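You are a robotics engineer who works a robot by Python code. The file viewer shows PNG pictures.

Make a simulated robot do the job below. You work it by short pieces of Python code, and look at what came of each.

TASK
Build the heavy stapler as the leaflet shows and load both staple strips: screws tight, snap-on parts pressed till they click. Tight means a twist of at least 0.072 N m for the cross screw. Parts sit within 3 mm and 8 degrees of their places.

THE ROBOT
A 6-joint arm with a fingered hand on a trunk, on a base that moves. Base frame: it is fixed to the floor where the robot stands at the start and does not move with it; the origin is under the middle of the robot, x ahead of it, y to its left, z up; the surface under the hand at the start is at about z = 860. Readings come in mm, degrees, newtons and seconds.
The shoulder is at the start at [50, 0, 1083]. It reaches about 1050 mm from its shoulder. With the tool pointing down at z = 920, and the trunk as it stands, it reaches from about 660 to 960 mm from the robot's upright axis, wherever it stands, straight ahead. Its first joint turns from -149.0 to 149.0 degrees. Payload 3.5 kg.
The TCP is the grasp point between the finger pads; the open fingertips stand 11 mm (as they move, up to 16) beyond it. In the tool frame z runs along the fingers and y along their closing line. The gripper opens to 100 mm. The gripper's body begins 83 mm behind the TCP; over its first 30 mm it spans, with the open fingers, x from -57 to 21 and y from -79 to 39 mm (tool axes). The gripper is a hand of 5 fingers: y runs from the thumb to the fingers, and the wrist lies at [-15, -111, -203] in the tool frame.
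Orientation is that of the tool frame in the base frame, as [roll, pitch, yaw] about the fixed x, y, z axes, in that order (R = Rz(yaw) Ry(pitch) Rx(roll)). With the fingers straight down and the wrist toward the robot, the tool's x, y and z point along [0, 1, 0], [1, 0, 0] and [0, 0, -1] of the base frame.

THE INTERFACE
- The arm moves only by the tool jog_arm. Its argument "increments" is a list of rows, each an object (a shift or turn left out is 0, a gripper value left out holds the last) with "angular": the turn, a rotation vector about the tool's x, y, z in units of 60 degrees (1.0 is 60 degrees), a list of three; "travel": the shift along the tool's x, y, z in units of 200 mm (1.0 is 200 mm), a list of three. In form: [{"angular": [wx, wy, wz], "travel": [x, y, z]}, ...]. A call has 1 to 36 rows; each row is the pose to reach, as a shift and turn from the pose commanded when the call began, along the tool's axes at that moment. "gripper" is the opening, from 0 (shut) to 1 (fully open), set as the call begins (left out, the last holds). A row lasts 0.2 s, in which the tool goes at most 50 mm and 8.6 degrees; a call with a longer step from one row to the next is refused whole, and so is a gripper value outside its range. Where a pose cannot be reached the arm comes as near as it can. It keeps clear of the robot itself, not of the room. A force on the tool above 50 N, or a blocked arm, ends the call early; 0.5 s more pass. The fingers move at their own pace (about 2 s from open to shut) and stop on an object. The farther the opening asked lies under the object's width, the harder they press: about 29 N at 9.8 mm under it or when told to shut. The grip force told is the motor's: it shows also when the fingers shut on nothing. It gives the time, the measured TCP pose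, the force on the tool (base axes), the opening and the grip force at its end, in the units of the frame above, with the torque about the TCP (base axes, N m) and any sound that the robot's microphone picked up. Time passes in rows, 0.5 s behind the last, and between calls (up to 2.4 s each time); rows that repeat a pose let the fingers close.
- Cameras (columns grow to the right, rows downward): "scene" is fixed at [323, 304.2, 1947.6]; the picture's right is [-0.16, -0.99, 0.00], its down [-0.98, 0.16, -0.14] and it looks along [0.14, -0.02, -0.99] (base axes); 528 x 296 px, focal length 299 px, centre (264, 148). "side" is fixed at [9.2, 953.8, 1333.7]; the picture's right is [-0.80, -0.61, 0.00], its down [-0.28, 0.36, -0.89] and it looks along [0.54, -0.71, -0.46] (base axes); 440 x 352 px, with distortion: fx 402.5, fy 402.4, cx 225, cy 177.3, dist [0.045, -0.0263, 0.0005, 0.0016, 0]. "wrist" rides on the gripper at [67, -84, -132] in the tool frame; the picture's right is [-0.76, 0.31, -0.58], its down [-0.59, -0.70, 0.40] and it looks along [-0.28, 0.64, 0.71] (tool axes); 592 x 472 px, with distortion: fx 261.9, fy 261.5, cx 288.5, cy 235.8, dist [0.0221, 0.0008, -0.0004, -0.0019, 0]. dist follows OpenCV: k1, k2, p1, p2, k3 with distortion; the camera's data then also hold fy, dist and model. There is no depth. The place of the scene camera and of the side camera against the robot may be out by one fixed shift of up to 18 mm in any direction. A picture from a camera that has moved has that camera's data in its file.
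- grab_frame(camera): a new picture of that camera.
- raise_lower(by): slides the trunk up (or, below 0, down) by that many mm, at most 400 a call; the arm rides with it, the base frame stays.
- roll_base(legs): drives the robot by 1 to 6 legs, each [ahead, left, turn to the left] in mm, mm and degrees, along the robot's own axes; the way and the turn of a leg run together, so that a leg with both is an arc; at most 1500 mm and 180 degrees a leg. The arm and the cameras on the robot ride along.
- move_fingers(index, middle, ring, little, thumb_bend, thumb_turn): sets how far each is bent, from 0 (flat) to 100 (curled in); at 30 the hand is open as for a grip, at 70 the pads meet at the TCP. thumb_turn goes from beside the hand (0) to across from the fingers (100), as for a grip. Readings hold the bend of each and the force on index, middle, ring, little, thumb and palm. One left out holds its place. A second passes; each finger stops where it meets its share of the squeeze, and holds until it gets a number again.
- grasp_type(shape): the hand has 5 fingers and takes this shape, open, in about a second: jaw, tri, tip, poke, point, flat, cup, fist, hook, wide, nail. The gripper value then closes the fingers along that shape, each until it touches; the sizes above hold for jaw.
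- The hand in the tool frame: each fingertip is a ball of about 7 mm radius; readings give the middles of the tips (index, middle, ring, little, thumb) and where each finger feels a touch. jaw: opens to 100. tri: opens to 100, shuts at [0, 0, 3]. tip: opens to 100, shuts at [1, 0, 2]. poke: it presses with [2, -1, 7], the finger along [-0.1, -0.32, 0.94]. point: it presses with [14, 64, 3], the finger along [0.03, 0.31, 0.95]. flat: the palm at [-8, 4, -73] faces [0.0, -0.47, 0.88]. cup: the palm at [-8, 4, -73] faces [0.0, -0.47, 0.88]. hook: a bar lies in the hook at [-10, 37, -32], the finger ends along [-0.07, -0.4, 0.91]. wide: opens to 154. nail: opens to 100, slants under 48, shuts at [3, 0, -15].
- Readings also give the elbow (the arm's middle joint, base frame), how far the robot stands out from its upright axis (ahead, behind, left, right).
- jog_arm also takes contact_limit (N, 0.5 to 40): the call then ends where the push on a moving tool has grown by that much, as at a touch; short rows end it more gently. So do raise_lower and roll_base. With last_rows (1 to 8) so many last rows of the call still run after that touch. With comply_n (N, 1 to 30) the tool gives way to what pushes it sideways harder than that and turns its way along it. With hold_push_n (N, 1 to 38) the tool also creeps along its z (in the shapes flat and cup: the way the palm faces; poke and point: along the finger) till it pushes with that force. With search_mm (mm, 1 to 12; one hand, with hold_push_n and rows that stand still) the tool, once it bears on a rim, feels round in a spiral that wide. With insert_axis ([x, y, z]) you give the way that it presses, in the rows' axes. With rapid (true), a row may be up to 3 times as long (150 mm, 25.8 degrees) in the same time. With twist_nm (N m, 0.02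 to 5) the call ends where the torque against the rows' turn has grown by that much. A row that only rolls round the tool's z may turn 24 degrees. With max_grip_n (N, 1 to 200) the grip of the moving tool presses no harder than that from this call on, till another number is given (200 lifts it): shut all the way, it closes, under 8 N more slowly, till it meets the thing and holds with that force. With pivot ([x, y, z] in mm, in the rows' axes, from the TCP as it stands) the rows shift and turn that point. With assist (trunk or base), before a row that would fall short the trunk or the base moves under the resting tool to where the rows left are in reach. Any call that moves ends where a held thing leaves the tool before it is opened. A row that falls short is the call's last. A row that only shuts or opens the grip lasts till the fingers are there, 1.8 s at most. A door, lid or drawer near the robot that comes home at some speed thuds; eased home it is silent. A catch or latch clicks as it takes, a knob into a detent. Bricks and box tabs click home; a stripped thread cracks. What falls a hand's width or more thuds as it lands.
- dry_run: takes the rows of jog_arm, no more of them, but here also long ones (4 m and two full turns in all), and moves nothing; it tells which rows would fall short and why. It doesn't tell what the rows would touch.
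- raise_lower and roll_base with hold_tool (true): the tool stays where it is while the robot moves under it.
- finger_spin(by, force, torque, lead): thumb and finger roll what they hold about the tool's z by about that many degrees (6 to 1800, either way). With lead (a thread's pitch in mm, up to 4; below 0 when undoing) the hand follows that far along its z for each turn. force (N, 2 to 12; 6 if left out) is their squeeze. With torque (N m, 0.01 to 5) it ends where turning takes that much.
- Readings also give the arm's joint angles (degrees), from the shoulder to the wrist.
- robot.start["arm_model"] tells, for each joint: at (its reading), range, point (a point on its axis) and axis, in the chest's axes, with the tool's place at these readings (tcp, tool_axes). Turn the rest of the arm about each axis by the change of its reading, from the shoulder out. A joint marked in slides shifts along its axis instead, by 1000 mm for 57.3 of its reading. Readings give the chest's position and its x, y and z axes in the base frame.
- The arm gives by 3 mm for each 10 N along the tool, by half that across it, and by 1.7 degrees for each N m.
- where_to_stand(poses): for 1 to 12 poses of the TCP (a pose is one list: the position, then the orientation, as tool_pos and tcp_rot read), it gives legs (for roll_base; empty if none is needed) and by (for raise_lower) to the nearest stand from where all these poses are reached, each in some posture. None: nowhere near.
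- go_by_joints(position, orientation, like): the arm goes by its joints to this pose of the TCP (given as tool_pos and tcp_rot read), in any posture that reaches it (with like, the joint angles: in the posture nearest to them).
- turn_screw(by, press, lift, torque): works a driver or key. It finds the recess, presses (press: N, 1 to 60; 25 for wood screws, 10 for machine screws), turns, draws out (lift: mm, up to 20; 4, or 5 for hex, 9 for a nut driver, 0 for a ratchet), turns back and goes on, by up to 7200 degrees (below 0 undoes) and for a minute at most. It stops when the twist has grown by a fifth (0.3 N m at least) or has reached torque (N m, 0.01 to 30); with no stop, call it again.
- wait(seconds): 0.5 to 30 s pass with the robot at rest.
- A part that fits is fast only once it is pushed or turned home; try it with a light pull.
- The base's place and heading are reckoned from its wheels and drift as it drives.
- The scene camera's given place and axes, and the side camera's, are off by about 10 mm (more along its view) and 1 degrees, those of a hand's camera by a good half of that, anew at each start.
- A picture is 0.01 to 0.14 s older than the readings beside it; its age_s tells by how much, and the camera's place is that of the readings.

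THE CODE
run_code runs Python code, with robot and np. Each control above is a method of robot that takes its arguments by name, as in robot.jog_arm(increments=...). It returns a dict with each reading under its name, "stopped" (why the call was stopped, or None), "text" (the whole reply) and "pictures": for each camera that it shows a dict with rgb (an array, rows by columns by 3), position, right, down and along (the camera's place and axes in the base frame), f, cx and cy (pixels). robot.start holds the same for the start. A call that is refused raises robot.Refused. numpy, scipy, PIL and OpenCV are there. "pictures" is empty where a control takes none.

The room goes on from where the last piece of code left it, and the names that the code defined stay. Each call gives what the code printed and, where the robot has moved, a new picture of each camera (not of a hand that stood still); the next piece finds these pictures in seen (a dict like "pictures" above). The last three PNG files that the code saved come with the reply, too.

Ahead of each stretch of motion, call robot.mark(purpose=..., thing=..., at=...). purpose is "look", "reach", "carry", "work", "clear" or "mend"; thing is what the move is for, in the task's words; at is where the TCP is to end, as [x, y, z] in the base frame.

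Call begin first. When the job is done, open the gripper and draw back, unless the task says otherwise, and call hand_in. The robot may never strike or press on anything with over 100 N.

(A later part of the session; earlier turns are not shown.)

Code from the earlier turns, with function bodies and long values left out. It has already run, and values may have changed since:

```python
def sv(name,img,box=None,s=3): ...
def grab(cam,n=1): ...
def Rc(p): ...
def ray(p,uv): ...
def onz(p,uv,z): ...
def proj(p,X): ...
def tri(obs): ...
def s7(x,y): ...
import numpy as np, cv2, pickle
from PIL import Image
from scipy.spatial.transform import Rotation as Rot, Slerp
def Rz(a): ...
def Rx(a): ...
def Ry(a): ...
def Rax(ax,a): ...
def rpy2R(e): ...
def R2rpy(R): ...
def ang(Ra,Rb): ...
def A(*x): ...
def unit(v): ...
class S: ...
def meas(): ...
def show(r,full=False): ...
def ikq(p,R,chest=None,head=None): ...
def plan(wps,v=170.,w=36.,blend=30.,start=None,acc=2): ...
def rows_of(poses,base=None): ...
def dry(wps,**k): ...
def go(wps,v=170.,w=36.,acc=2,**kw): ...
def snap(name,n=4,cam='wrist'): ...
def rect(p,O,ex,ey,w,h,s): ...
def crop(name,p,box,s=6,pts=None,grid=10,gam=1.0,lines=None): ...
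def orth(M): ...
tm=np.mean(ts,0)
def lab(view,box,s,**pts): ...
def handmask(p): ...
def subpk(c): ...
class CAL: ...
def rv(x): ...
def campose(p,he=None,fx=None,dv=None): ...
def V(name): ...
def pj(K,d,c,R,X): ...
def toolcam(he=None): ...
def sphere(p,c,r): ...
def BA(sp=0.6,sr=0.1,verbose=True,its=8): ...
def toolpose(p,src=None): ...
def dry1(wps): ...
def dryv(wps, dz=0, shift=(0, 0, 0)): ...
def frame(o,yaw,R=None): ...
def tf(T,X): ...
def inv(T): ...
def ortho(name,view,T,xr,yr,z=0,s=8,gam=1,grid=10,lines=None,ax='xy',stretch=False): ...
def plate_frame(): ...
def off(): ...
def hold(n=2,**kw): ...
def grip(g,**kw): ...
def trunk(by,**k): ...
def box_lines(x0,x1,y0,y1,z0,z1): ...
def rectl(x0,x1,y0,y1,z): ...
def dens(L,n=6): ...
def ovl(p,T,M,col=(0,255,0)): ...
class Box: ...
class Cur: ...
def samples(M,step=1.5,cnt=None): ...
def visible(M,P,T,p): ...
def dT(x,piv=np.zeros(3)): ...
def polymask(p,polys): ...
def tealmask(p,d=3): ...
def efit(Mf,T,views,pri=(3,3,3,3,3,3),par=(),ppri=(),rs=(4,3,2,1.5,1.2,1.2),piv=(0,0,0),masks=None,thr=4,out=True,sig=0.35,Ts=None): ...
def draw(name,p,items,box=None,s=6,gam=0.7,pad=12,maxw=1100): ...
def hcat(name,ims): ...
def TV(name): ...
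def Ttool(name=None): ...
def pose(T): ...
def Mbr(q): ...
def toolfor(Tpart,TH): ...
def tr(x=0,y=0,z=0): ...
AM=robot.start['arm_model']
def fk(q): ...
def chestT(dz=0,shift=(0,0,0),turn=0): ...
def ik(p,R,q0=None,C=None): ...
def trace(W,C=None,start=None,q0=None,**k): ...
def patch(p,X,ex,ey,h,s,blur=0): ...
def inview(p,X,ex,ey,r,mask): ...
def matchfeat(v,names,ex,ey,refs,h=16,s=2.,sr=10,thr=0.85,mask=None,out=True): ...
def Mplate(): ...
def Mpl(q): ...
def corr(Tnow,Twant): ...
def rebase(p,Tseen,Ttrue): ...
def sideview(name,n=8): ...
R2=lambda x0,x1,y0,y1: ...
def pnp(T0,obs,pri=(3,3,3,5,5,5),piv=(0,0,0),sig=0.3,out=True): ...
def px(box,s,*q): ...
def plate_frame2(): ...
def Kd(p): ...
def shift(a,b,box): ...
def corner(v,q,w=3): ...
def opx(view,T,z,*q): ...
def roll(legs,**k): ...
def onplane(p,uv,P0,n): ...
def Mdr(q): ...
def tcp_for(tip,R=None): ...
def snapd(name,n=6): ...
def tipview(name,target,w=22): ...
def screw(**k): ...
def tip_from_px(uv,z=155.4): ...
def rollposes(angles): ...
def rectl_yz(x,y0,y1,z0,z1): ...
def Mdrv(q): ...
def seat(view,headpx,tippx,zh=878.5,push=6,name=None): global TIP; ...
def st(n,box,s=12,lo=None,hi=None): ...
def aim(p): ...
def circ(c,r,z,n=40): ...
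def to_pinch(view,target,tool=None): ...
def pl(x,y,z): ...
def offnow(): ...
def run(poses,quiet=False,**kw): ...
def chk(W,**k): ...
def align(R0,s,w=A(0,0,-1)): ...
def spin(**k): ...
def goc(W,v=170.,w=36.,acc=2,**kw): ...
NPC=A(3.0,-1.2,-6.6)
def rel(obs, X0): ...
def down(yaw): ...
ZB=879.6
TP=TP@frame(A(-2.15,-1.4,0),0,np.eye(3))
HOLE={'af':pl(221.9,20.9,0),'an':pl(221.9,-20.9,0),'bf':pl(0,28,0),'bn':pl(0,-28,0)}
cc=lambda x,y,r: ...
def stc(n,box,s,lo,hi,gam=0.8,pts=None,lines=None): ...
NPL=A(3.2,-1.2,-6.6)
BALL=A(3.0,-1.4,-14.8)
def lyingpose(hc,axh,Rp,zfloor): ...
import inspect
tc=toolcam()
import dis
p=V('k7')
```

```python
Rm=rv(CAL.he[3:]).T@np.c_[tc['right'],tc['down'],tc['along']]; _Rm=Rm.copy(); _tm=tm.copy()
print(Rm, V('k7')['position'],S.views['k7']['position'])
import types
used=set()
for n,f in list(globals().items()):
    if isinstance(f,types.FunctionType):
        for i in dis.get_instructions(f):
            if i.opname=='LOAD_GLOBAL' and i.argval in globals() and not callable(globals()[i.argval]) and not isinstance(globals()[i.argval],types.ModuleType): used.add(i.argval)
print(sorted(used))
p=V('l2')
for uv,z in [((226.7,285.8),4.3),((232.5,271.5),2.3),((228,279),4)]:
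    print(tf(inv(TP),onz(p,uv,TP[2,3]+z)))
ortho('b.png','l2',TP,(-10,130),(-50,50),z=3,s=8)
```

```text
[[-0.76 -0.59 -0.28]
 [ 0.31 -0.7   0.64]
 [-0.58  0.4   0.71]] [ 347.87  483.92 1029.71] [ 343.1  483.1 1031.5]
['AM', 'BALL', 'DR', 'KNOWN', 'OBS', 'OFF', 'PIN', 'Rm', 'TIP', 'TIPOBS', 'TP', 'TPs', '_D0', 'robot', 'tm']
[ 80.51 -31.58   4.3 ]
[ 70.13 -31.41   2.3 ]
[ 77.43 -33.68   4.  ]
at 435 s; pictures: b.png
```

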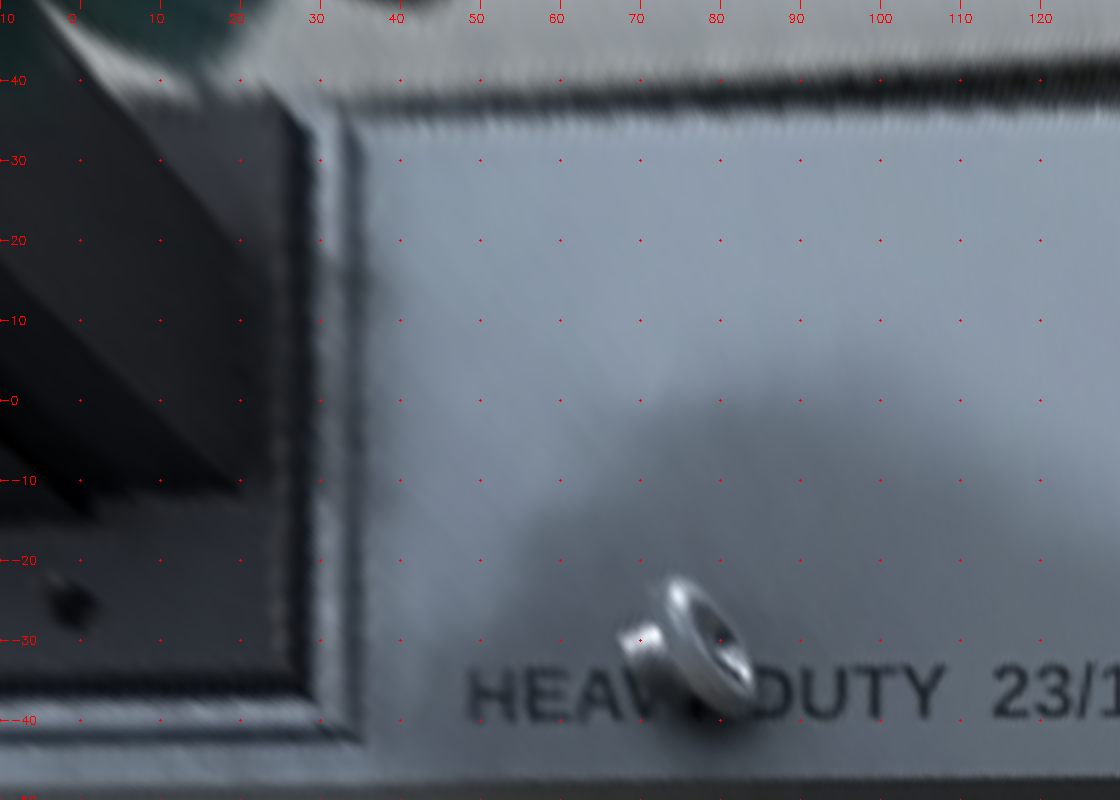

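```python
print(BALL,NPL,NPC)
ks=list(S.views.keys())
for k in ks[-75:]:
    v=S.views[k]
    if 'fixed' in v or 'cR' not in v: continue
    R=v['tR']; yaw=np.degrees(np.arctan2(R[1,1],R[0,1])); tilt=np.degrees(np.arcsin(-R[2,0])); 
    t=v['tips']; print(k,v['tp'],'yaw',round(yaw),'xdown',round(tilt),'ytilt',round(np.degrees(np.arcsin(R[2,1]))),t[0],t[4])
```

```text
[  3.   -1.4 -14.8] [ 3.2 -1.2 -6.6] [ 3.  -1.2 -6.6]
s1_up [ 807.   117.2 1046.8] yaw -65 xdown 0 ytilt 0 [ 5.9 25.3  4. ] [ -0.9 -25.1   2.5]
f1 [ 809.6  117.7 1032.6] yaw -65 xdown 0 ytilt 0 [ 5.9 25.3  4. ] [ -1.1 -24.8   3.1]
f2 [ 801.   136.8 1078.7] yaw -50 xdown 0 ytilt 0 [ 5.9 25.3  4. ] [ -1.1 -24.8   3.1]
f3 [ 801.3  598.6 1104.9] yaw -7 xdown 0 ytilt 1 [ 5.9 25.3  4. ] [ -0.7 -25.8   2.9]
f4 [ 800.   602.3 1022.6] yaw -7 xdown 0 ytilt 1 [ 5.9 25.3  4. ] [ -0.7 -25.8   2.9]
g0 [ 705.8  187.5 1106.8] yaw -7 xdown 0 ytilt 1 [ 0.8 54.7  0.1] [  0.1 -57.2   2.6]
g1 [811.6 113.5 907.2] yaw 6 xdown 0 ytilt 0 [-0.7 18.7  4.2] [  0.2 -19.5   2.8]
g2 [808.6 117.9 879.5] yaw 6 xdown 0 ytilt 0 [-0.4 16.7  2.7] [ -0.4 -14.1   1.7]
g3 [809.4 116.2 880.8] yaw 7 xdown 0 ytilt 0 [ 0.7 12.7  1.7] [ -0.4 -12.6   2.7]
g4 [809.4 116.2 880.8] yaw 7 xdown 0 ytilt 0 [ 0.7 12.7  1.7] [ -0.4 -12.6   2.7]
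g5 [808.8 115.9 928.9] yaw 7 xdown 0 ytilt 0 [1.8 5.8 1. ] [  0.4 -12.5   3.8]
g6 [435.9 425.2 914.4] yaw 0 xdown 0 ytilt 1 [2.1 4.9 1.7] [-0.5 -5.9  2.4]
g7 [435.9 425.2 914.4] yaw 0 xdown 0 ytilt 1 [2.1 4.9 1.7] [-0.5 -5.9  2.4]
g8 [419.6 405.1 905. ] yaw 4 xdown 0 ytilt 0 [2.1 4.9 1.7] [-0.5 -5.9  2.4]
g9 [407.9 379.9 879.5] yaw 71 xdown 0 ytilt 0 [2.1 4.9 1.7] [-0.5 -5.9  2.4]
g10 [404.2 404.7 874.7] yaw 71 xdown 1 ytilt 0 [ 4.2 -2.8 -0.5] [ -0.1 -11.    5.5]
g11 [426.1 393.1 917.1] yaw 71 xdown 0 ytilt 0 [-0.3 51.7  0.7] [  0.8 -54.8   4. ]
h1 [429.3 374.9 864.8] yaw 7 xdown 0 ytilt 0 [  2.8  15.6 -14.1] [  2.5 -18.9 -14.9]
h2 [429.3 374.9 864.8] yaw 7 xdown 0 ytilt 0 [  2.8  15.6 -14.1] [  2.5 -18.9 -14.9]
h3 [425.9 395.1 888.5] yaw 7 xdown 0 ytilt 0 [  3.4  17.  -13.8] [  1.4 -17.9 -15.1]
h4 [425.4 402.7 870.9] yaw 28 xdown -20 ytilt 0 [  3.4  17.  -13.8] [  1.4 -17.9 -15.1]
h5 [421.9 406.7 854.8] yaw 28 xdown -20 ytilt 0 [  3.4  17.  -13.8] [  1.4 -17.9 -15.1]
h6 [420.9 409.2 853.2] yaw 28 xdown -20 ytilt 0 [  2.6  17.6 -14.9] [  1.4 -17.9 -15.1]
h7 [421.  408.5 852.8] yaw 28 xdown -20 ytilt 0 [  4.7   7.4 -15.7] [  2.9 -10.2 -14.6]
h8 [420.2 407.8 895.7] yaw 28 xdown -20 ytilt 0 [  4.2   7.1 -15.6] [  2.9 -10.2 -14.6]
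h9 [389.6 438.4 897.9] yaw 22 xdown 62 ytilt -4 [  4.2   7.1 -15.6] [  1.6  -9.4 -15.8]
h10 [391.  440.9 889.2] yaw 22 xdown 62 ytilt -4 [  4.4   7.8 -15.7] [  1.6  -9.4 -15.8]
h11 [389.4 443.5 884.2] yaw 22 xdown 62 ytilt -4 [  4.4   7.8 -15.7] [  1.6  -9.4 -15.8]
h12 [389.6 443.3 884.2] yaw 22 xdown 62 ytilt -4 [  3.8  17.5 -13.4] [  3.  -17.3 -15.1]
h13 [388.8 446.4 892.1] yaw 22 xdown 0 ytilt 0 [  2.5  16.8 -14.1] [  1.4 -16.2 -15.2]
h14 [388.7 448.3 877.6] yaw 22 xdown 0 ytilt 0 [  6.9  10.7 -15.6] [  1.1 -12.5 -17.1]
i1 [560.7  28.  894.2] yaw 7 xdown 0 ytilt 0 [  2.9  16.3 -14.1] [  3.  -18.5 -15.4]
i2 [560.9  29.7 868.2] yaw 7 xdown 0 ytilt 0 [  2.9  16.3 -14.1] [  3.  -18.5 -15.4]
i3 [560.6  30.  868.3] yaw 7 xdown 0 ytilt 0 [  5.2   6.  -15.8] [  2.9 -10.2 -14. ]
i4 [427.9 451.7 892. ] yaw 15 xdown 0 ytilt 0 [  3.8   6.  -15.9] [  2.6  -9.7 -14.6]
i5 [426.6 450.6 880.9] yaw 15 xdown 0 ytilt 0 [  5.4   4.2 -17.2] [  3.   -7.8 -16.3]
i6 [427.5 451.2 905.2] yaw 15 xdown 0 ytilt 0 [  2.5  18.5 -13.9] [  2.1 -17.6 -15.1]
j1 [707.1  -2.8 893.8] yaw 7 xdown 0 ytilt 0 [  2.5  18.5 -13.9] [  2.1 -17.6 -15.1]
j2 [707.6   0.2 867.3] yaw -4 xdown 0 ytilt 0 [  2.5  18.5 -13.9] [  2.1 -17.6 -15.1]
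j3 [708.    0.7 917.6] yaw -4 xdown 0 ytilt 0 [  7.2   6.4 -16.4] [  3.6  -9.8 -14.5]
j4 [423.4 677.6 892.2] yaw 84 xdown 1 ytilt 0 [  5.5   5.2 -16. ] [  3.6  -9.8 -14.5]
j5 [418.2 678.5 880.3] yaw 84 xdown 1 ytilt 0 [  4.7   4.8 -15.8] [  1.5  -8.7 -14.7]
j6 [421.8 680.2 912.7] yaw 84 xdown 1 ytilt 0 [  3.2  17.1 -14.5] [  2.  -17.7 -15.4]
j7 [416.9 676.  880.6] yaw 90 xdown 1 ytilt 0 [  3.3  13.2 -15.7] [  2.4 -10.8 -15.3]
j8 [415.2 673.6 883.8] yaw 90 xdown 1 ytilt 0 [  4.5  10.4 -15.7] [  2.4 -10.8 -15.3]
j9 [415.4 671.1 883.2] yaw 90 xdown 1 ytilt 0 [  4.5  10.4 -15.7] [  2.4 -10.8 -15.3]
j10 [415.7 667.5 884.3] yaw 89 xdown 1 ytilt 0 [  3.5  12.1 -15.9] [  2.4 -10.8 -15.3]
j11 [418.1 650.4 877.8] yaw 89 xdown 1 ytilt 0 [  4.   11.1 -15.4] [  2.4 -10.8 -15.3]
j12 [418.1 650.4 877.8] yaw 89 xdown 1 ytilt 0 [  4.   11.1 -15.4] [  2.4 -10.8 -15.3]
j13 [417.6 651.4 876.5] yaw 89 xdown 1 ytilt 0 [  4.8   5.  -17.2] [  2.6  -8.3 -16.5]
j14 [433.1 647.3 908.6] yaw 89 xdown 1 ytilt 0 [  1.7  21.6 -13.9] [  1.5 -23.  -14.7]
k1 [421.  655.3 887.4] yaw 38 xdown 0 ytilt 0 [  3.   16.3 -14.5] [  1.6 -18.  -15.2]
k2 [422.3 652.6 875.5] yaw 38 xdown 0 ytilt 0 [  4.5   6.6 -15.1] [  1.8 -10.3 -14.3]
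k3 [392.6 578.2 874.4] yaw -75 xdown -1 ytilt 0 [  4.5   6.6 -15.1] [  1.8 -10.3 -14.3]
k4 [396.6 577.3 903.2] yaw 30 xdown 0 ytilt 1 [  2.7  18.1 -14.2] [  1.8 -17.8 -15. ]
k5 [394.2 581.3 882.5] yaw 112 xdown -11 ytilt 0 [  2.7  18.1 -14.2] [  1.8 -17.8 -15. ]
k6 [395.2 581.9 869.8] yaw 112 xdown -11 ytilt 0 [  3.6  16.9 -13.6] [  1.8 -17.8 -15. ]
k7 [388.6 581.6 901. ] yaw 104 xdown 1 ytilt 0 [  4.    5.5 -15.4] [  2.2  -9.7 -15.6]
at 435 s; pictures: none, as the robot has not moved
```

```python
print(np.array(AM['range']).T)
hc=pl(79.5,-33,4.3); axh=TP[:3,:3]@unit(A(-1,0.08,0))
yawp=np.degrees(np.arctan2(axh[1],axh[0]))-90; Rp=down(yawp)@Ry(20)
pp=lyingpose(hc,axh,Rp,TP[2,3]); print(yawp,pp)
W1=[(aim(pp)+A(0,0,18),Rp)]
Q=trace(W1,w=41,q0=np.array(S.last['joint angles'])); print(Q.round())
for beta in(62,):
  for yw in (88,95.3,102):
    Rb=down(yw)@Ry(-beta); pb=aim(pl(0,-29,11.2))-Rb@A(14.5,-1,-4)
    Q2=trace([(aim(pp)+A(0,0,22),Rp),(pb,Rb)],w=41,q0=Q[-1],start=(aim(pp),Rp)); print(Q2[:,4:].round().T)
```

```text
[[-147.   38.    0.    0. -164. -115. -172.]
 [ 147.  138.    0.   19.  164.  115.  172.]]
0.7381584883562198 [361.68 594.36 870.84]
n 16 min [-52.3  76.6   0.    2.1 -29.3 -43.4 -76.4] max [-48.9  78.6   0.    2.7  16.2 -20.5  71.2] end [-51.8  78.6   0.    2.7 -25.7 -43.4  71.2] bad []
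[[-49.  77.   0.   2.  16. -22. -76.]
 [-49.  77.   0.   2.  11. -21. -66.]
 [-50.  77.   0.   2.   4. -20. -51.]
 [-50.  77.   0.   2.  -4. -20. -36.]
 [-51.  77.   0.   2. -11. -21. -21.]
 [-51.  77.   0.   2. -17. -22.  -7.]
 [-52.  77.   0.   2. -22. -24.   5.]
 [-52.  77.   0.   2. -25. -26.  16.]
 [-52.  77.   0.   2. -28. -29.  26.]
 [-52.  77.   0.   2. -29. -31.  35.]
 [-52.  78.   0.   2. -29. -34.  43.]
 [-52.  78.   0.   2. -29. -36.  51.]
 [-52.  78.   0.   3. -28. -39.  58.]
 [-52.  78.   0.   3. -27. -41.  65.]
 [-52.  79.   0.   3. -26. -43.  69.]
 [-52.  79.   0.   3. -26. -43.  71.]]
n 17 min [-61.   72.2   0.    2.8 -75.2 -43.1  10.8] max [-51.9  78.9   0.    4.5 -26.4 -21.5  71.8] end [-60.9  72.2   0.    4.5 -75.2 -21.5  10.8] bad []
[[-26. -28. -31. -35. -39. -43. -46. -50. -54. -57. -61. -64. -67. -70. -73. -75. -75.]
 [-42. -43. -43. -42. -42. -41. -39. -38. -37. -35. -33. -31. -29. -26. -24. -22. -22.]
 [ 72.  70.  66.  62.  59.  55.  51.  47.  43.  39.  34.  30.  26.  21.  16.  12.  11.]]
n 18 min [-59.1  71.8   0.    2.8 -70.4 -42.8   2.4] max [-51.9  78.8   0.    4.  -26.4 -12.5  71.8] end [-58.4  71.8   0.    4.  -70.2 -12.5   2.4] bad []
[[-26. -27. -30. -34. -38. -42. -45. -49. -52. -56. -59. -62. -65. -67. -69. -70. -70. -70.]
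 [-42. -43. -42. -41. -40. -38. -37. -35. -33. -31. -28. -26. -23. -21. -18. -15. -13. -13.]
 [ 72.  70.  66.  63.  59.  55.  51.  47.  43.  39.  35.  31.  26.  21.  16.  10.   5.   2.]]
n 18 min [-57.6  71.6   0.    2.7 -64.2 -42.6 -28.7] max [-51.9  78.6   0.    3.6 -26.4  -4.9  71.8] end [-55.9  71.6   0.    3.6 -42.3  -4.9 -28.7] bad []
[[-26. -28. -31. -34. -38. -42. -46. -49. -52. -56. -59. -61. -63. -64. -63. -58. -49. -42.]
 [-42. -43. -42. -40. -38. -36. -33. -31. -28. -26. -23. -20. -17. -14. -11.  -8.  -6.  -5.]
 [ 72.  70.  66.  62.  58.  54.  50.  46.  42.  38.  33.  28.  23.  16.   8.  -5. -20. -29.]]
at 435 s; pictures: none, as the robot has not moved
```

```python
robot.mark(purpose='mend',thing='cross screw lying on the plate',at=pp.tolist())
r=goc([(aim(pp)+A(0,0,16),Rp)],w=41,gripper=0.17,max_grip_n=200)
snapd('l3',6); p=V('l3')
ortho('b.png','l3',TP,(55,100),(-52,-15),z=3,s=20,grid=5)
print(S.last['fingertips'],offnow())
stim=st('l3',(235,235,335,335),8,20,220); Image.fromarray(stim).save('a.png')
```

```text
t 438.7 pos [360.1, 593.9, 887.8] rot [180.0, -19.9, 90.7] F [-0.6, -0.7, 0.2] T [0.02, 0.0, 0.02] w 17.1 gf 0.0 stop None
    joints allow a turn about the tool's z of: [130.0, -30.0]
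    meas-cmd [ 3.12  2.04 -4.04] [-0.1  -0.   -0.04] q [-51.6, 78.2, 0.0, 2.9, -25.8, -43.1, 71.3] chest z 1183.5
[[2.2, 16.4, -14.7], [-9.0, -12.2, -31.5], [-23.3, -17.0, -40.7], [-32.5, -16.1, -49.5], [3.1, -15.4, -14.8]] [ 3.12  2.04 -4.04]
at 439 s; pictures: scene, wrist, side, b.png, a.png
```

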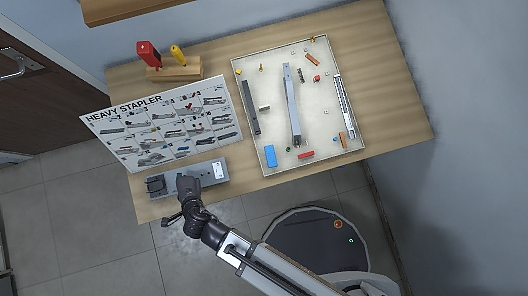

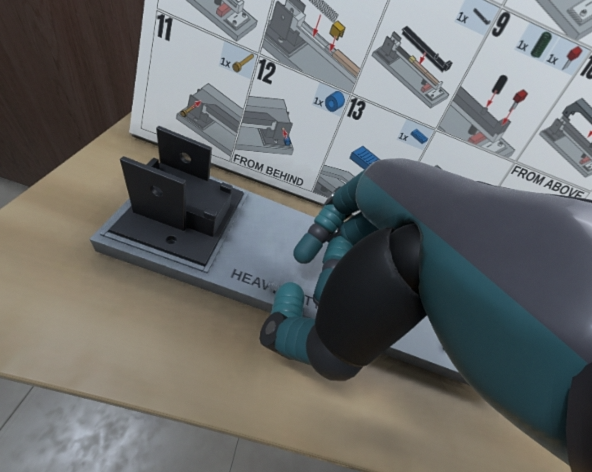

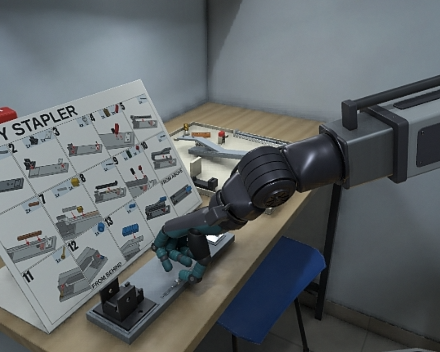

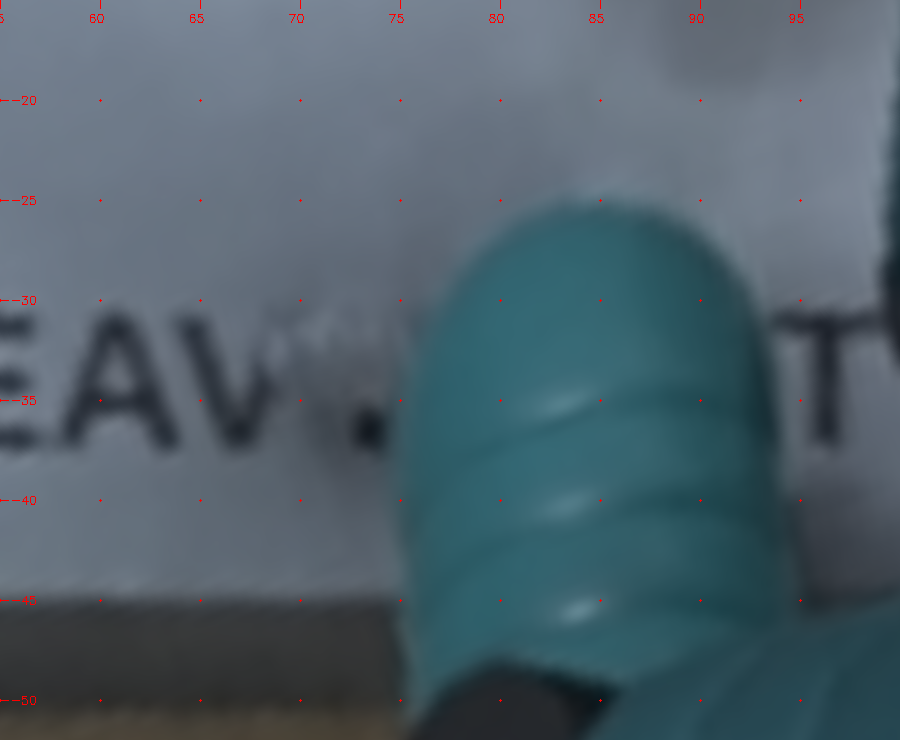

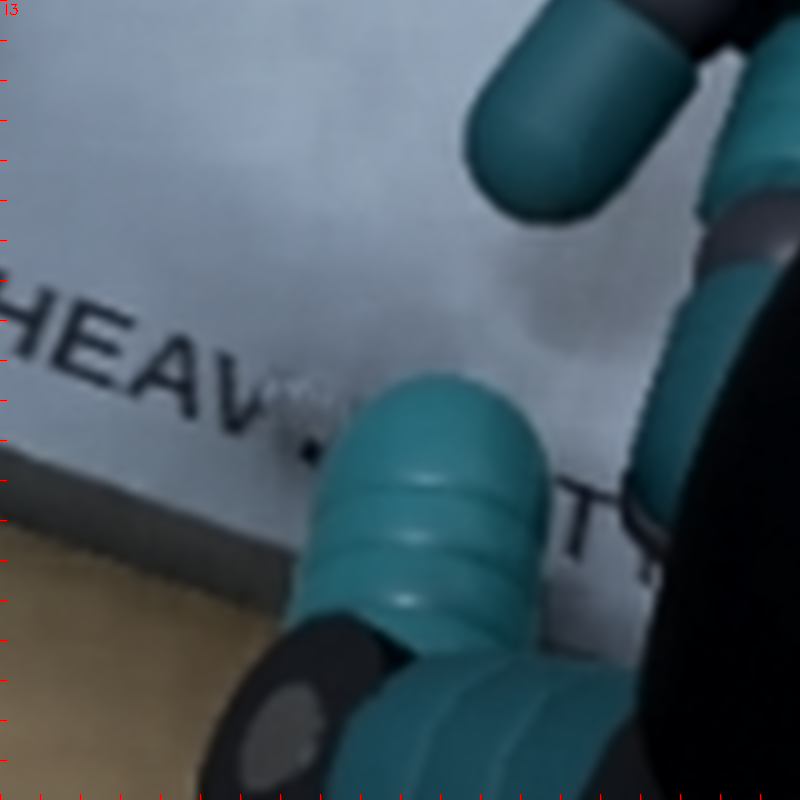

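```python
ims=[]
for n in('l2','l3'):
    ortho('b.png',n,TP,(45,105),(-48,-14),z=0,s=16,grid=5); ims.append(np.array(Image.open('b.png')))
Image.fromarray(np.vstack(ims)).save('b.png')
q=snap('l3s',8,'side'); q['fixed']='side'; u=proj(V('l3s'),hc); print(u)
Image.fromarray(st('l3s',(int(u[0])-18,int(u[1])-22,int(u[0])+22,int(u[1])+12),20,20,200)).save('a.png')
```

```text
[175.66 282.92]
at 439 s; pictures: b.png, a.png
```

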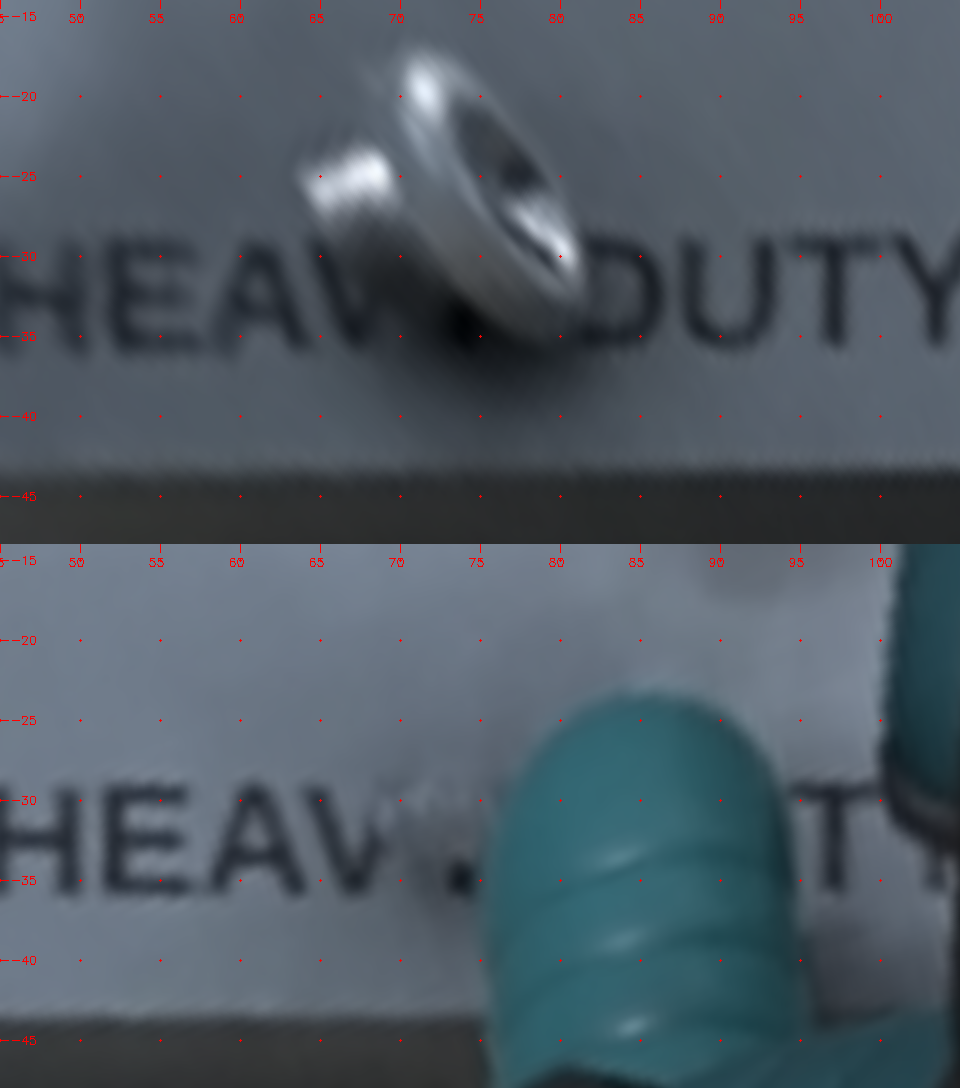

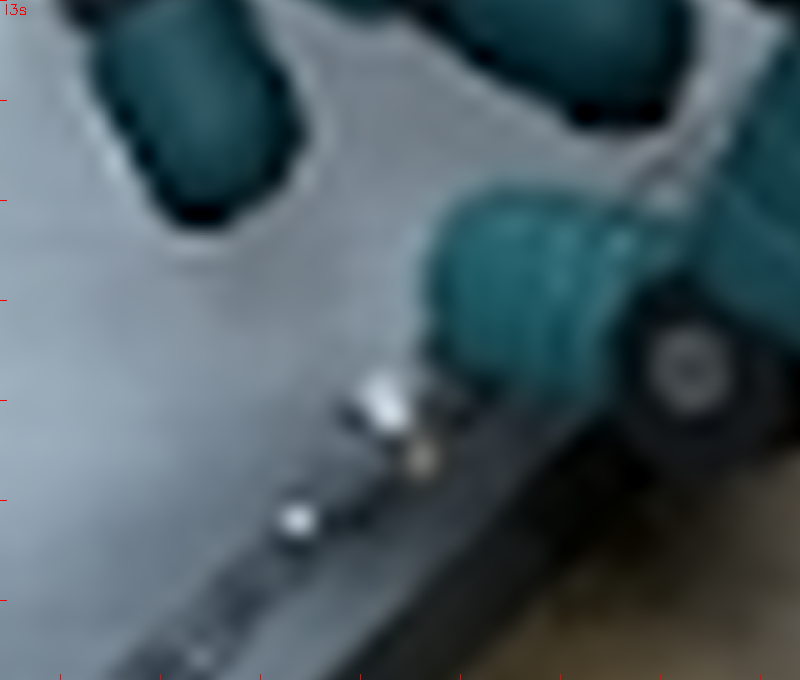

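```python
def screwlines(p,face,ax):
    ax=unit(ax); a=unit(np.cross(ax,A(0.01,0.02,1))) if abs(ax[2])<0.9 else unit(np.cross(ax,A(1,0,0))); b=np.cross(ax,a); t=np.linspace(0,2*np.pi,30)[:,None]
    C=lambda s,r: proj(p,face+ax*s+r*(np.cos(t)*a+np.sin(t)*b))
    return [C(0,4.35),(C(3.3,4.35),(255,255,0)),(C(13,2.25),(255,0,255)),(proj(p,[face,face+14*ax]),(255,0,0))]
ims=[]
for dy in(-0.15,-0.03,0.1):
    face=pl(80.4,-31.8,4.6); ax=TP[:3,:3]@A(-1,dy,-0.19)
    ims.append(np.vstack([stc('l2',(212,260,246,296),14,20,220,lines=screwlines(V('l2'),face,ax)),stc('l3',(260,270,294,300),14,20,220,lines=screwlines(V('l3'),face+TP[:3,:3]@A(.5,-.2,0),ax))]))
hcat('a.png',ims)
```

```text
at 439 s; pictures: a.png
```

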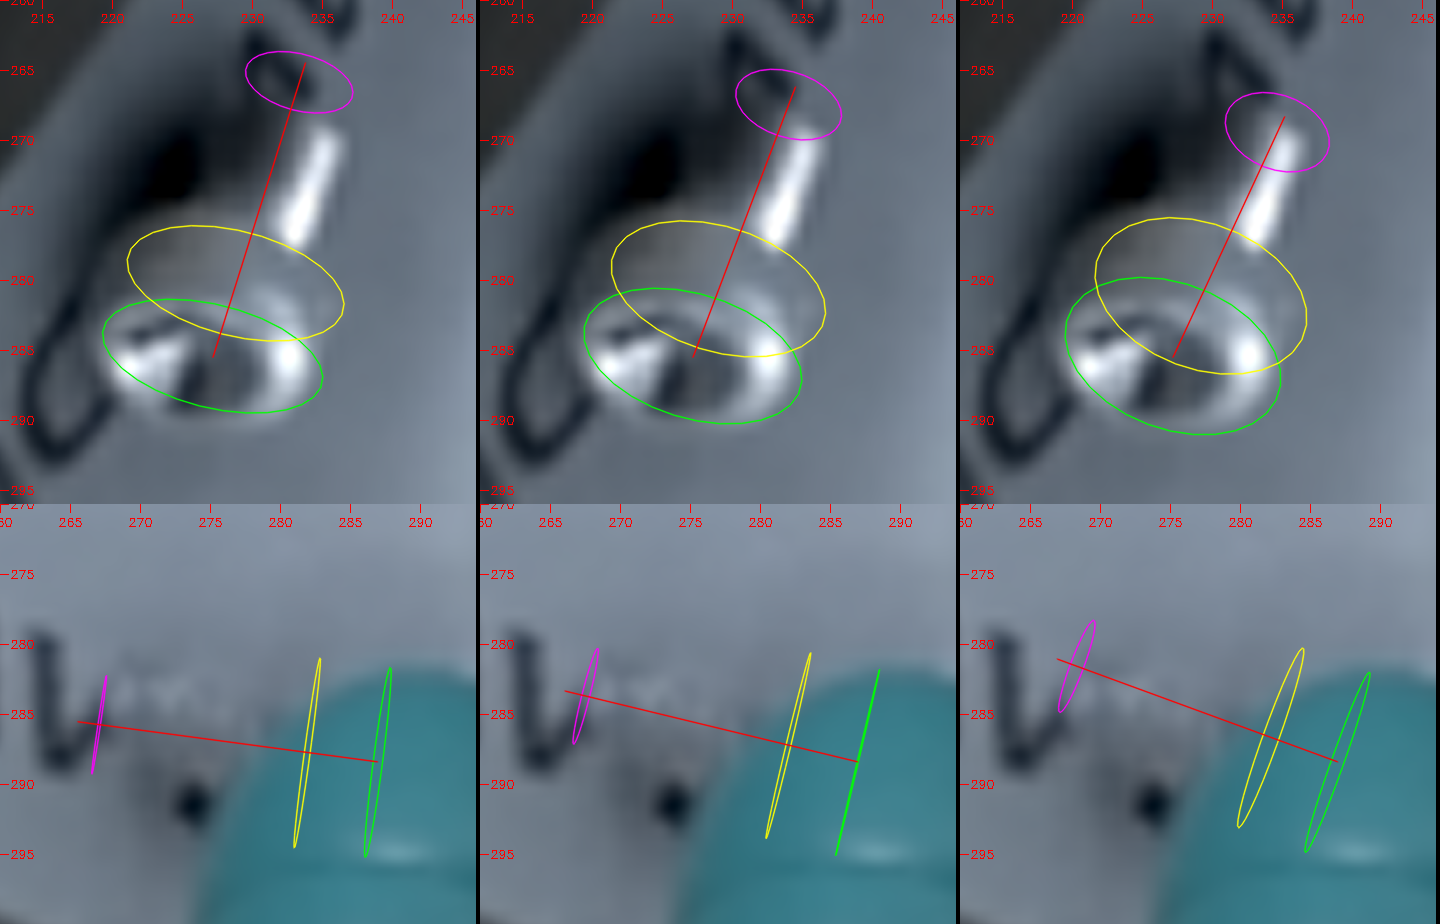

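```python
OFF=A(3.2,2.1,-4.3)
hc=pl(79.3,-32.1,4.3); axh=TP[:3,:3]@unit(A(-1,-0.06,0))
yawp=np.degrees(np.arctan2(axh[1],axh[0]))-90; Rp=down(yawp)@Ry(20)
pp=lyingpose(hc,axh,Rp,TP[2,3]); print(yawp,pp)
r=goc([(aim(pp)+A(0,0,3.5),Rp)],v=60,acc=1)
r=run([(aim(pp)+A(0,0,z),Rp) for z in np.arange(2.5,-4,-1.)],contact_limit=1.5)
snapd('l4',6); p=V('l4'); Tt=Ttool('l4')
print('head in tool',tf(inv(Tt),hc),S.last['fingertips'],S.last['finger forces'])
face=pl(80.9,-32.0,4.6); ax=TP[:3,:3]@A(-1,-0.06,-0.19)
hcat('a.png',[stc('l4',(255,240,315,300),14,20,220,lines=screwlines(p,face,ax),pts=[proj(p,tf(Tt,A(*S.last['fingertips'][i]))) for i in(0,4)]),st('l4',(255,240,315,300),14,20,220)])
```

```text
8.745710110707606 [362.31 594.81 870.84]
t 439.7 pos [360.6, 595.4, 875.3] rot [179.8, -19.7, 98.8] F [0.7, 0.7, 0.2] T [-0.02, 0.0, -0.02] w 17.1 gf 0.1 stop None
    joints allow a turn about the tool's z of: [140.0, -20.0]
    meas-cmd [ 2.69  2.89 -3.34] [-0.27 -0.23 -0.01] q [-49.6, 76.7, 0.0, 3.0, -18.2, -37.8, 58.2] chest z 1183.5
t 441.6 pos [360.6, 594.9, 869.5] rot [-179.9, -19.8, 98.6] F [0.2, -0.6, 2.1] T [-0.04, 0.01, -0.01] w 16.9 gf 0.1 stop stopped in row 7: the force on the tool changed by as much as was asked; the commanded pose now lies on the row's line, as far along as the tool got
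    touch: [[-2.3, 14.0, -8.1], -, -, -, -] | joints allow a turn about the tool's z of: [140.0, -20.0] | stopped in row 7: the force on the tool changed by as much as was asked; the commanded pose now lies on the row's line, as far along as the tool got
    meas-cmd [ 3.2  2.1 -4.3] [-0.21  0.06 -0.11] q [-49.4, 76.2, 0.0, 3.1, -17.7, -37.5, 57.8] chest z 1183.5
head in tool [  2.01  -0.9  -11.15] [[2.2, 16.4, -14.7], [-9.0, -12.2, -31.5], [-23.3, -17.0, -40.7], [-32.5, -16.1, -49.5], [3.1, -15.4, -14.8]] [1.9, 0.0, 0.1, 0.0, 0.1, 0.0]
at 442 s; pictures: scene, wrist, side, a.png
```

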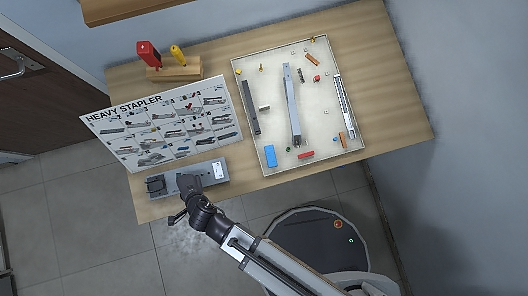

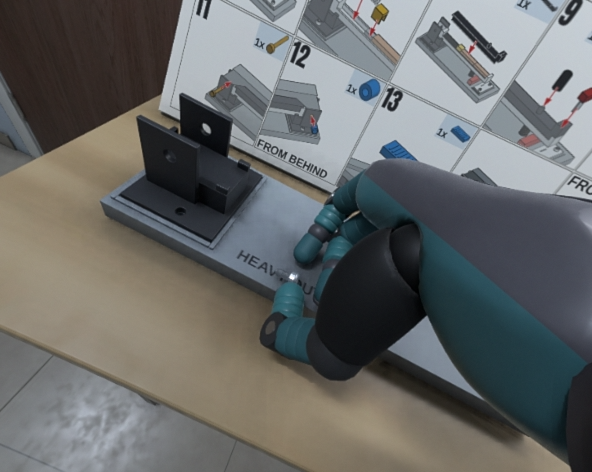

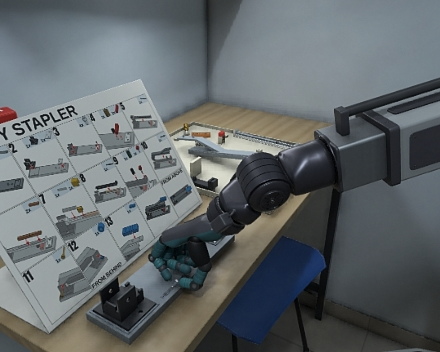

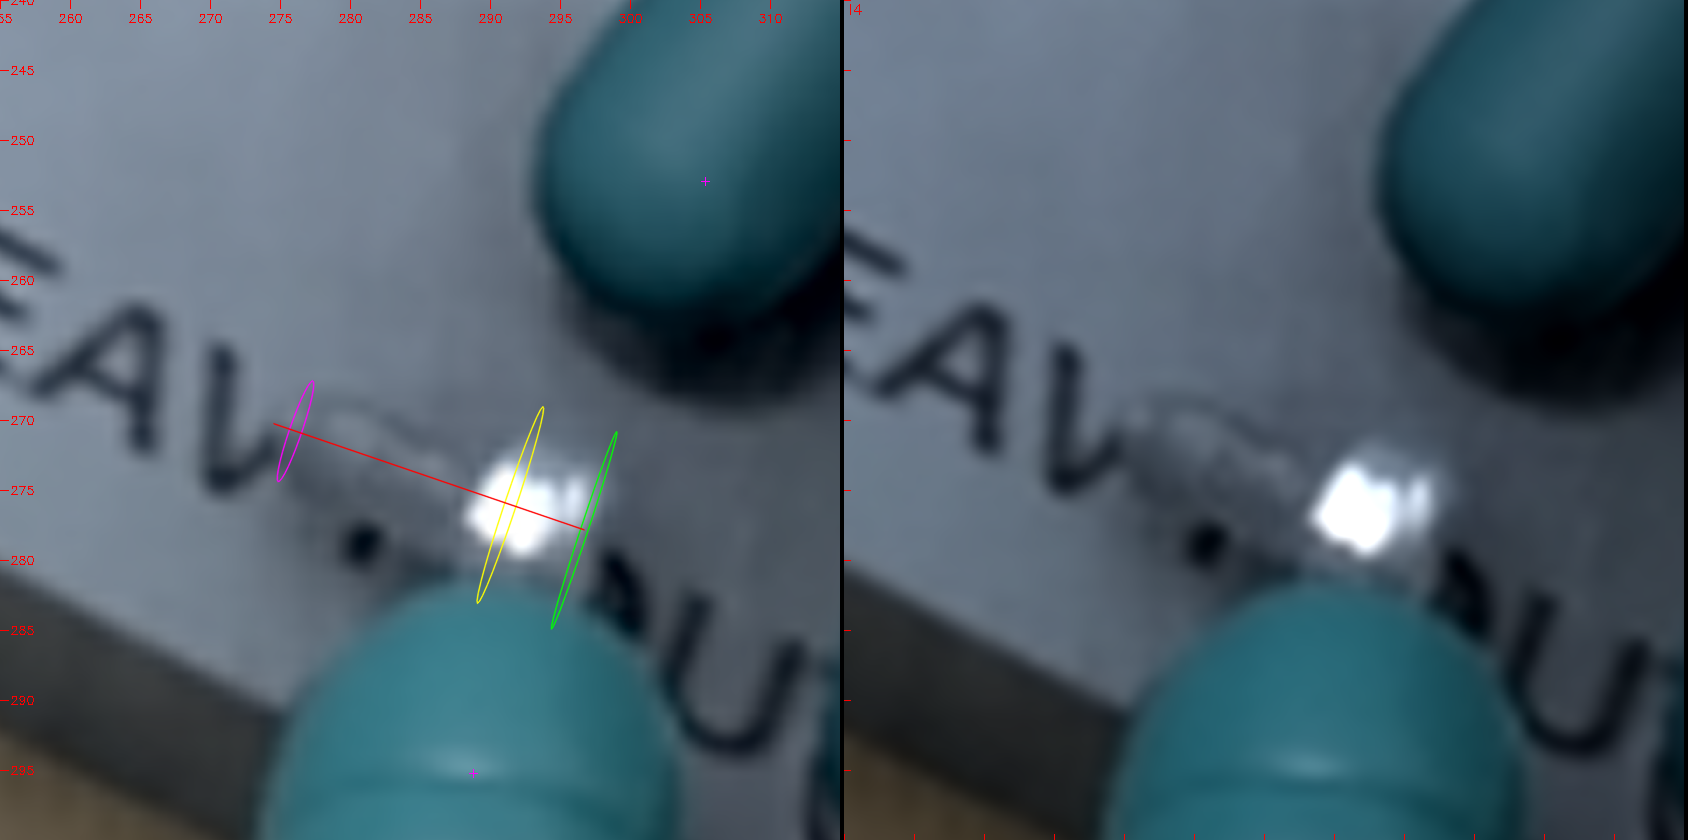

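```python
hcat('a.png',[st(n,(262,245,312,295),9,20,220) for n in('l4','h6','h7','h8')])
hcat('b.png',[st(n,(255,245,305,295),9,20,220) for n in('h9','h10','h11')])
```

```text
at 442 s; pictures: a.png, b.png
```

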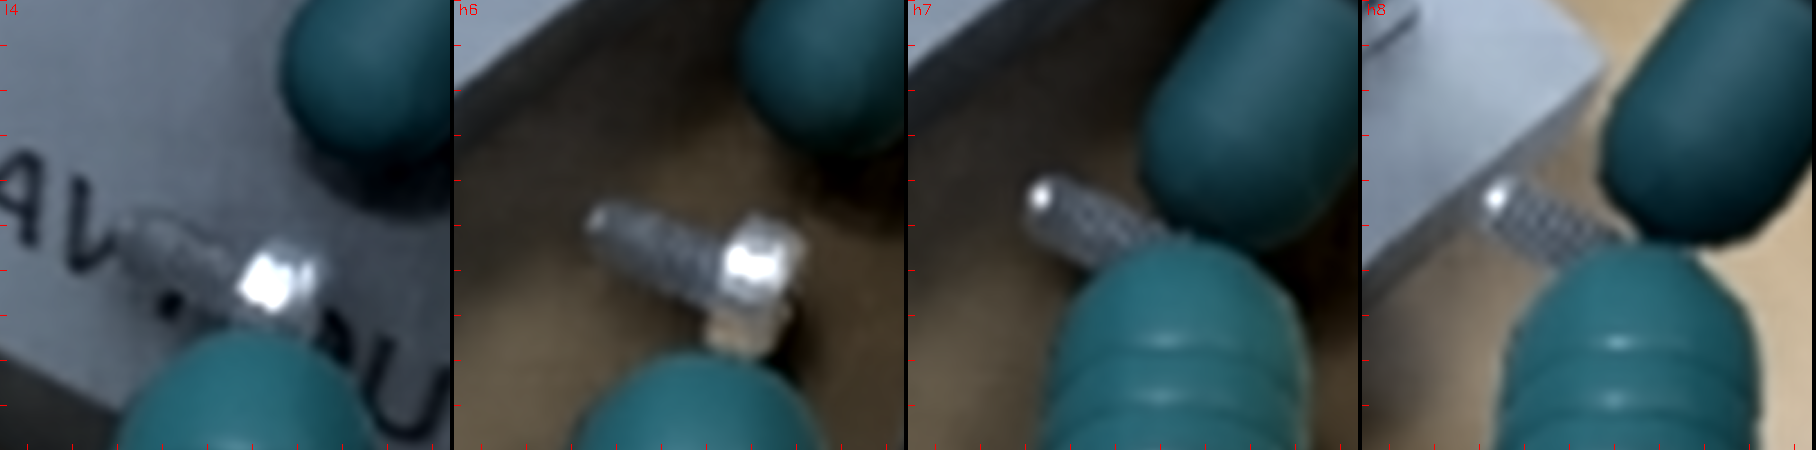

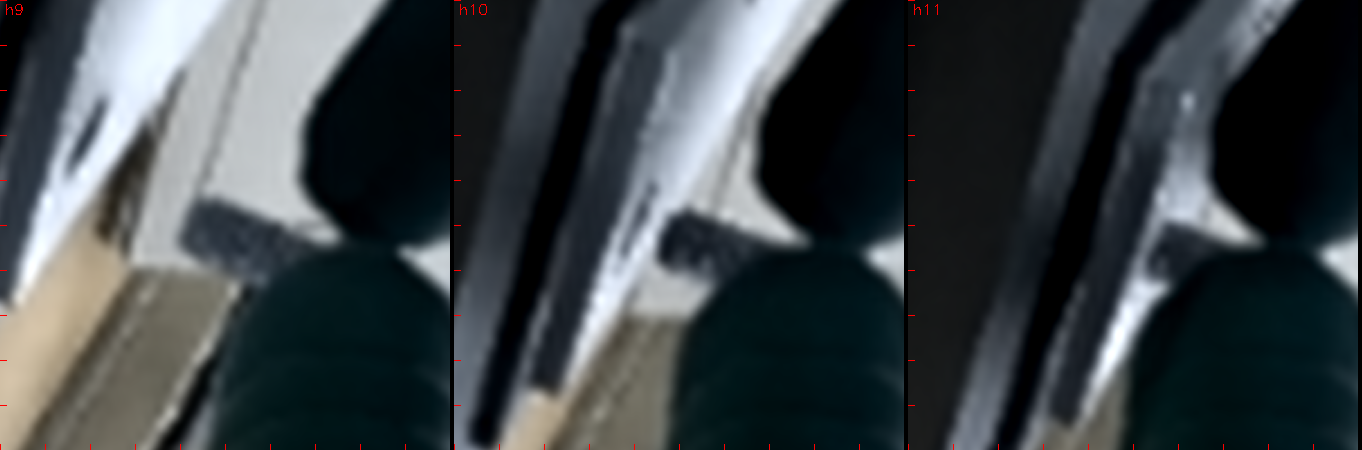

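```python
p0=S.cp+1.3*axh
r=run([(p0,Rp)]*2,quiet=True)
r=run([(p0,Rp)]*12,gripper=0,max_grip_n=3,hold_push_n=2.5)
print(S.last['fingertips'][0],S.last['fingertips'][4],S.last['finger forces'])
TIPS=A(13.2,-0.8,-4.6)
Rb=down(93)@Ry(-62); pb=aim(pl(0,-28.5,3.2+8))-Rb@TIPS
ok=S.last['finger forces'][0]>0.8 and S.last['finger forces'][4]>0.8
if ok:
    robot.mark(purpose='carry',thing='cross screw to the near bracket hole',at=(pb+OFF).tolist())
    Rh=Slerp([0,1],Rot.from_matrix([Rp,Rb]))(0.6).as_matrix()
    W=[(S.cp+A(0,0,14),Rp,45),(aim(pl(45,-33,20))-Rh@TIPS,Rh),(pb,Rb)]
    r=goc(W,w=41,max_grip_n=2.5)
snapd('l5',3); q=snap('l5s',4,'side'); q['fixed']='side'
print(S.last['fingertips'][0],S.last['fingertips'][4])
p=V('l5'); Tt=Ttool('l5'); hcx=circ(HOLE['bn'],3.25,ZB); u=proj(V('l5s'),HOLE['bn'])
hcat('a.png',[stc('l5',(245,235,305,295),13,5,160,pts=[proj(p,tf(Tt,TIPS))],lines=[proj(p,hcx)]),stc('l5s',(int(u[0])-18,int(u[1])-24,int(u[0])+18,int(u[1])+12),21,5,160,pts=[proj(V('l5s'),tf(Tt,TIPS))],lines=[proj(V('l5s'),hcx)])])
print(tf(inv(TP),tf(Tt,TIPS)))
```

```text
t 446.1 pos [360.5, 595.7, 870.1] rot [-179.8, -19.8, 98.6] F [0.3, 0.1, 4.4] T [-0.02, 0.01, -0.02] w 1.5 gf 3.0 stop None
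    mean force: [-0.22, 0.14, 2.71] | touch: [[3.1, 2.5, -13.8], -, -, -, [2.3, -3.8, -13.2]] | joints allow a turn about the tool's z of: [140.0, -20.0]
    meas-cmd [ 3.2  2.1 -4.3] [-0.23  0.16 -0.08] q [-49.6, 76.2, 0.0, 3.1, -17.9, -37.6, 58.1] chest z 1183.5
[4.7, 7.0, -17.4] [3.0, -10.1, -16.3] [3.8, 0.1, 0.0, 0.0, 3.6, 0.0]
t 447.3 pos [361.5, 595.7, 879.2] rot [178.8, -18.5, 100.1] F [-0.1, 0.0, 0.1] T [0.03, 0.0, -0.02] w 0.0 gf 2.3 stop stopped in row 4: the held thing left the tool; the commanded pose is now the measured one
    joints allow a turn about the tool's z of: [140.0, -20.0] | stopped in row 4: the held thing left the tool; the commanded pose is now the measured one
    meas-cmd [ 3.2  2.1 -4.3] [0. 0. 0.] q [-50.0, 77.2, 0.0, 3.0, -19.3, -38.5, 57.5] chest z 1183.5
[5.1, 3.8, -17.0] [2.1, -8.1, -16.6]
[ 65.32 -32.7   11.6 ]
at 447 s; pictures: scene, wrist, side, a.png
```

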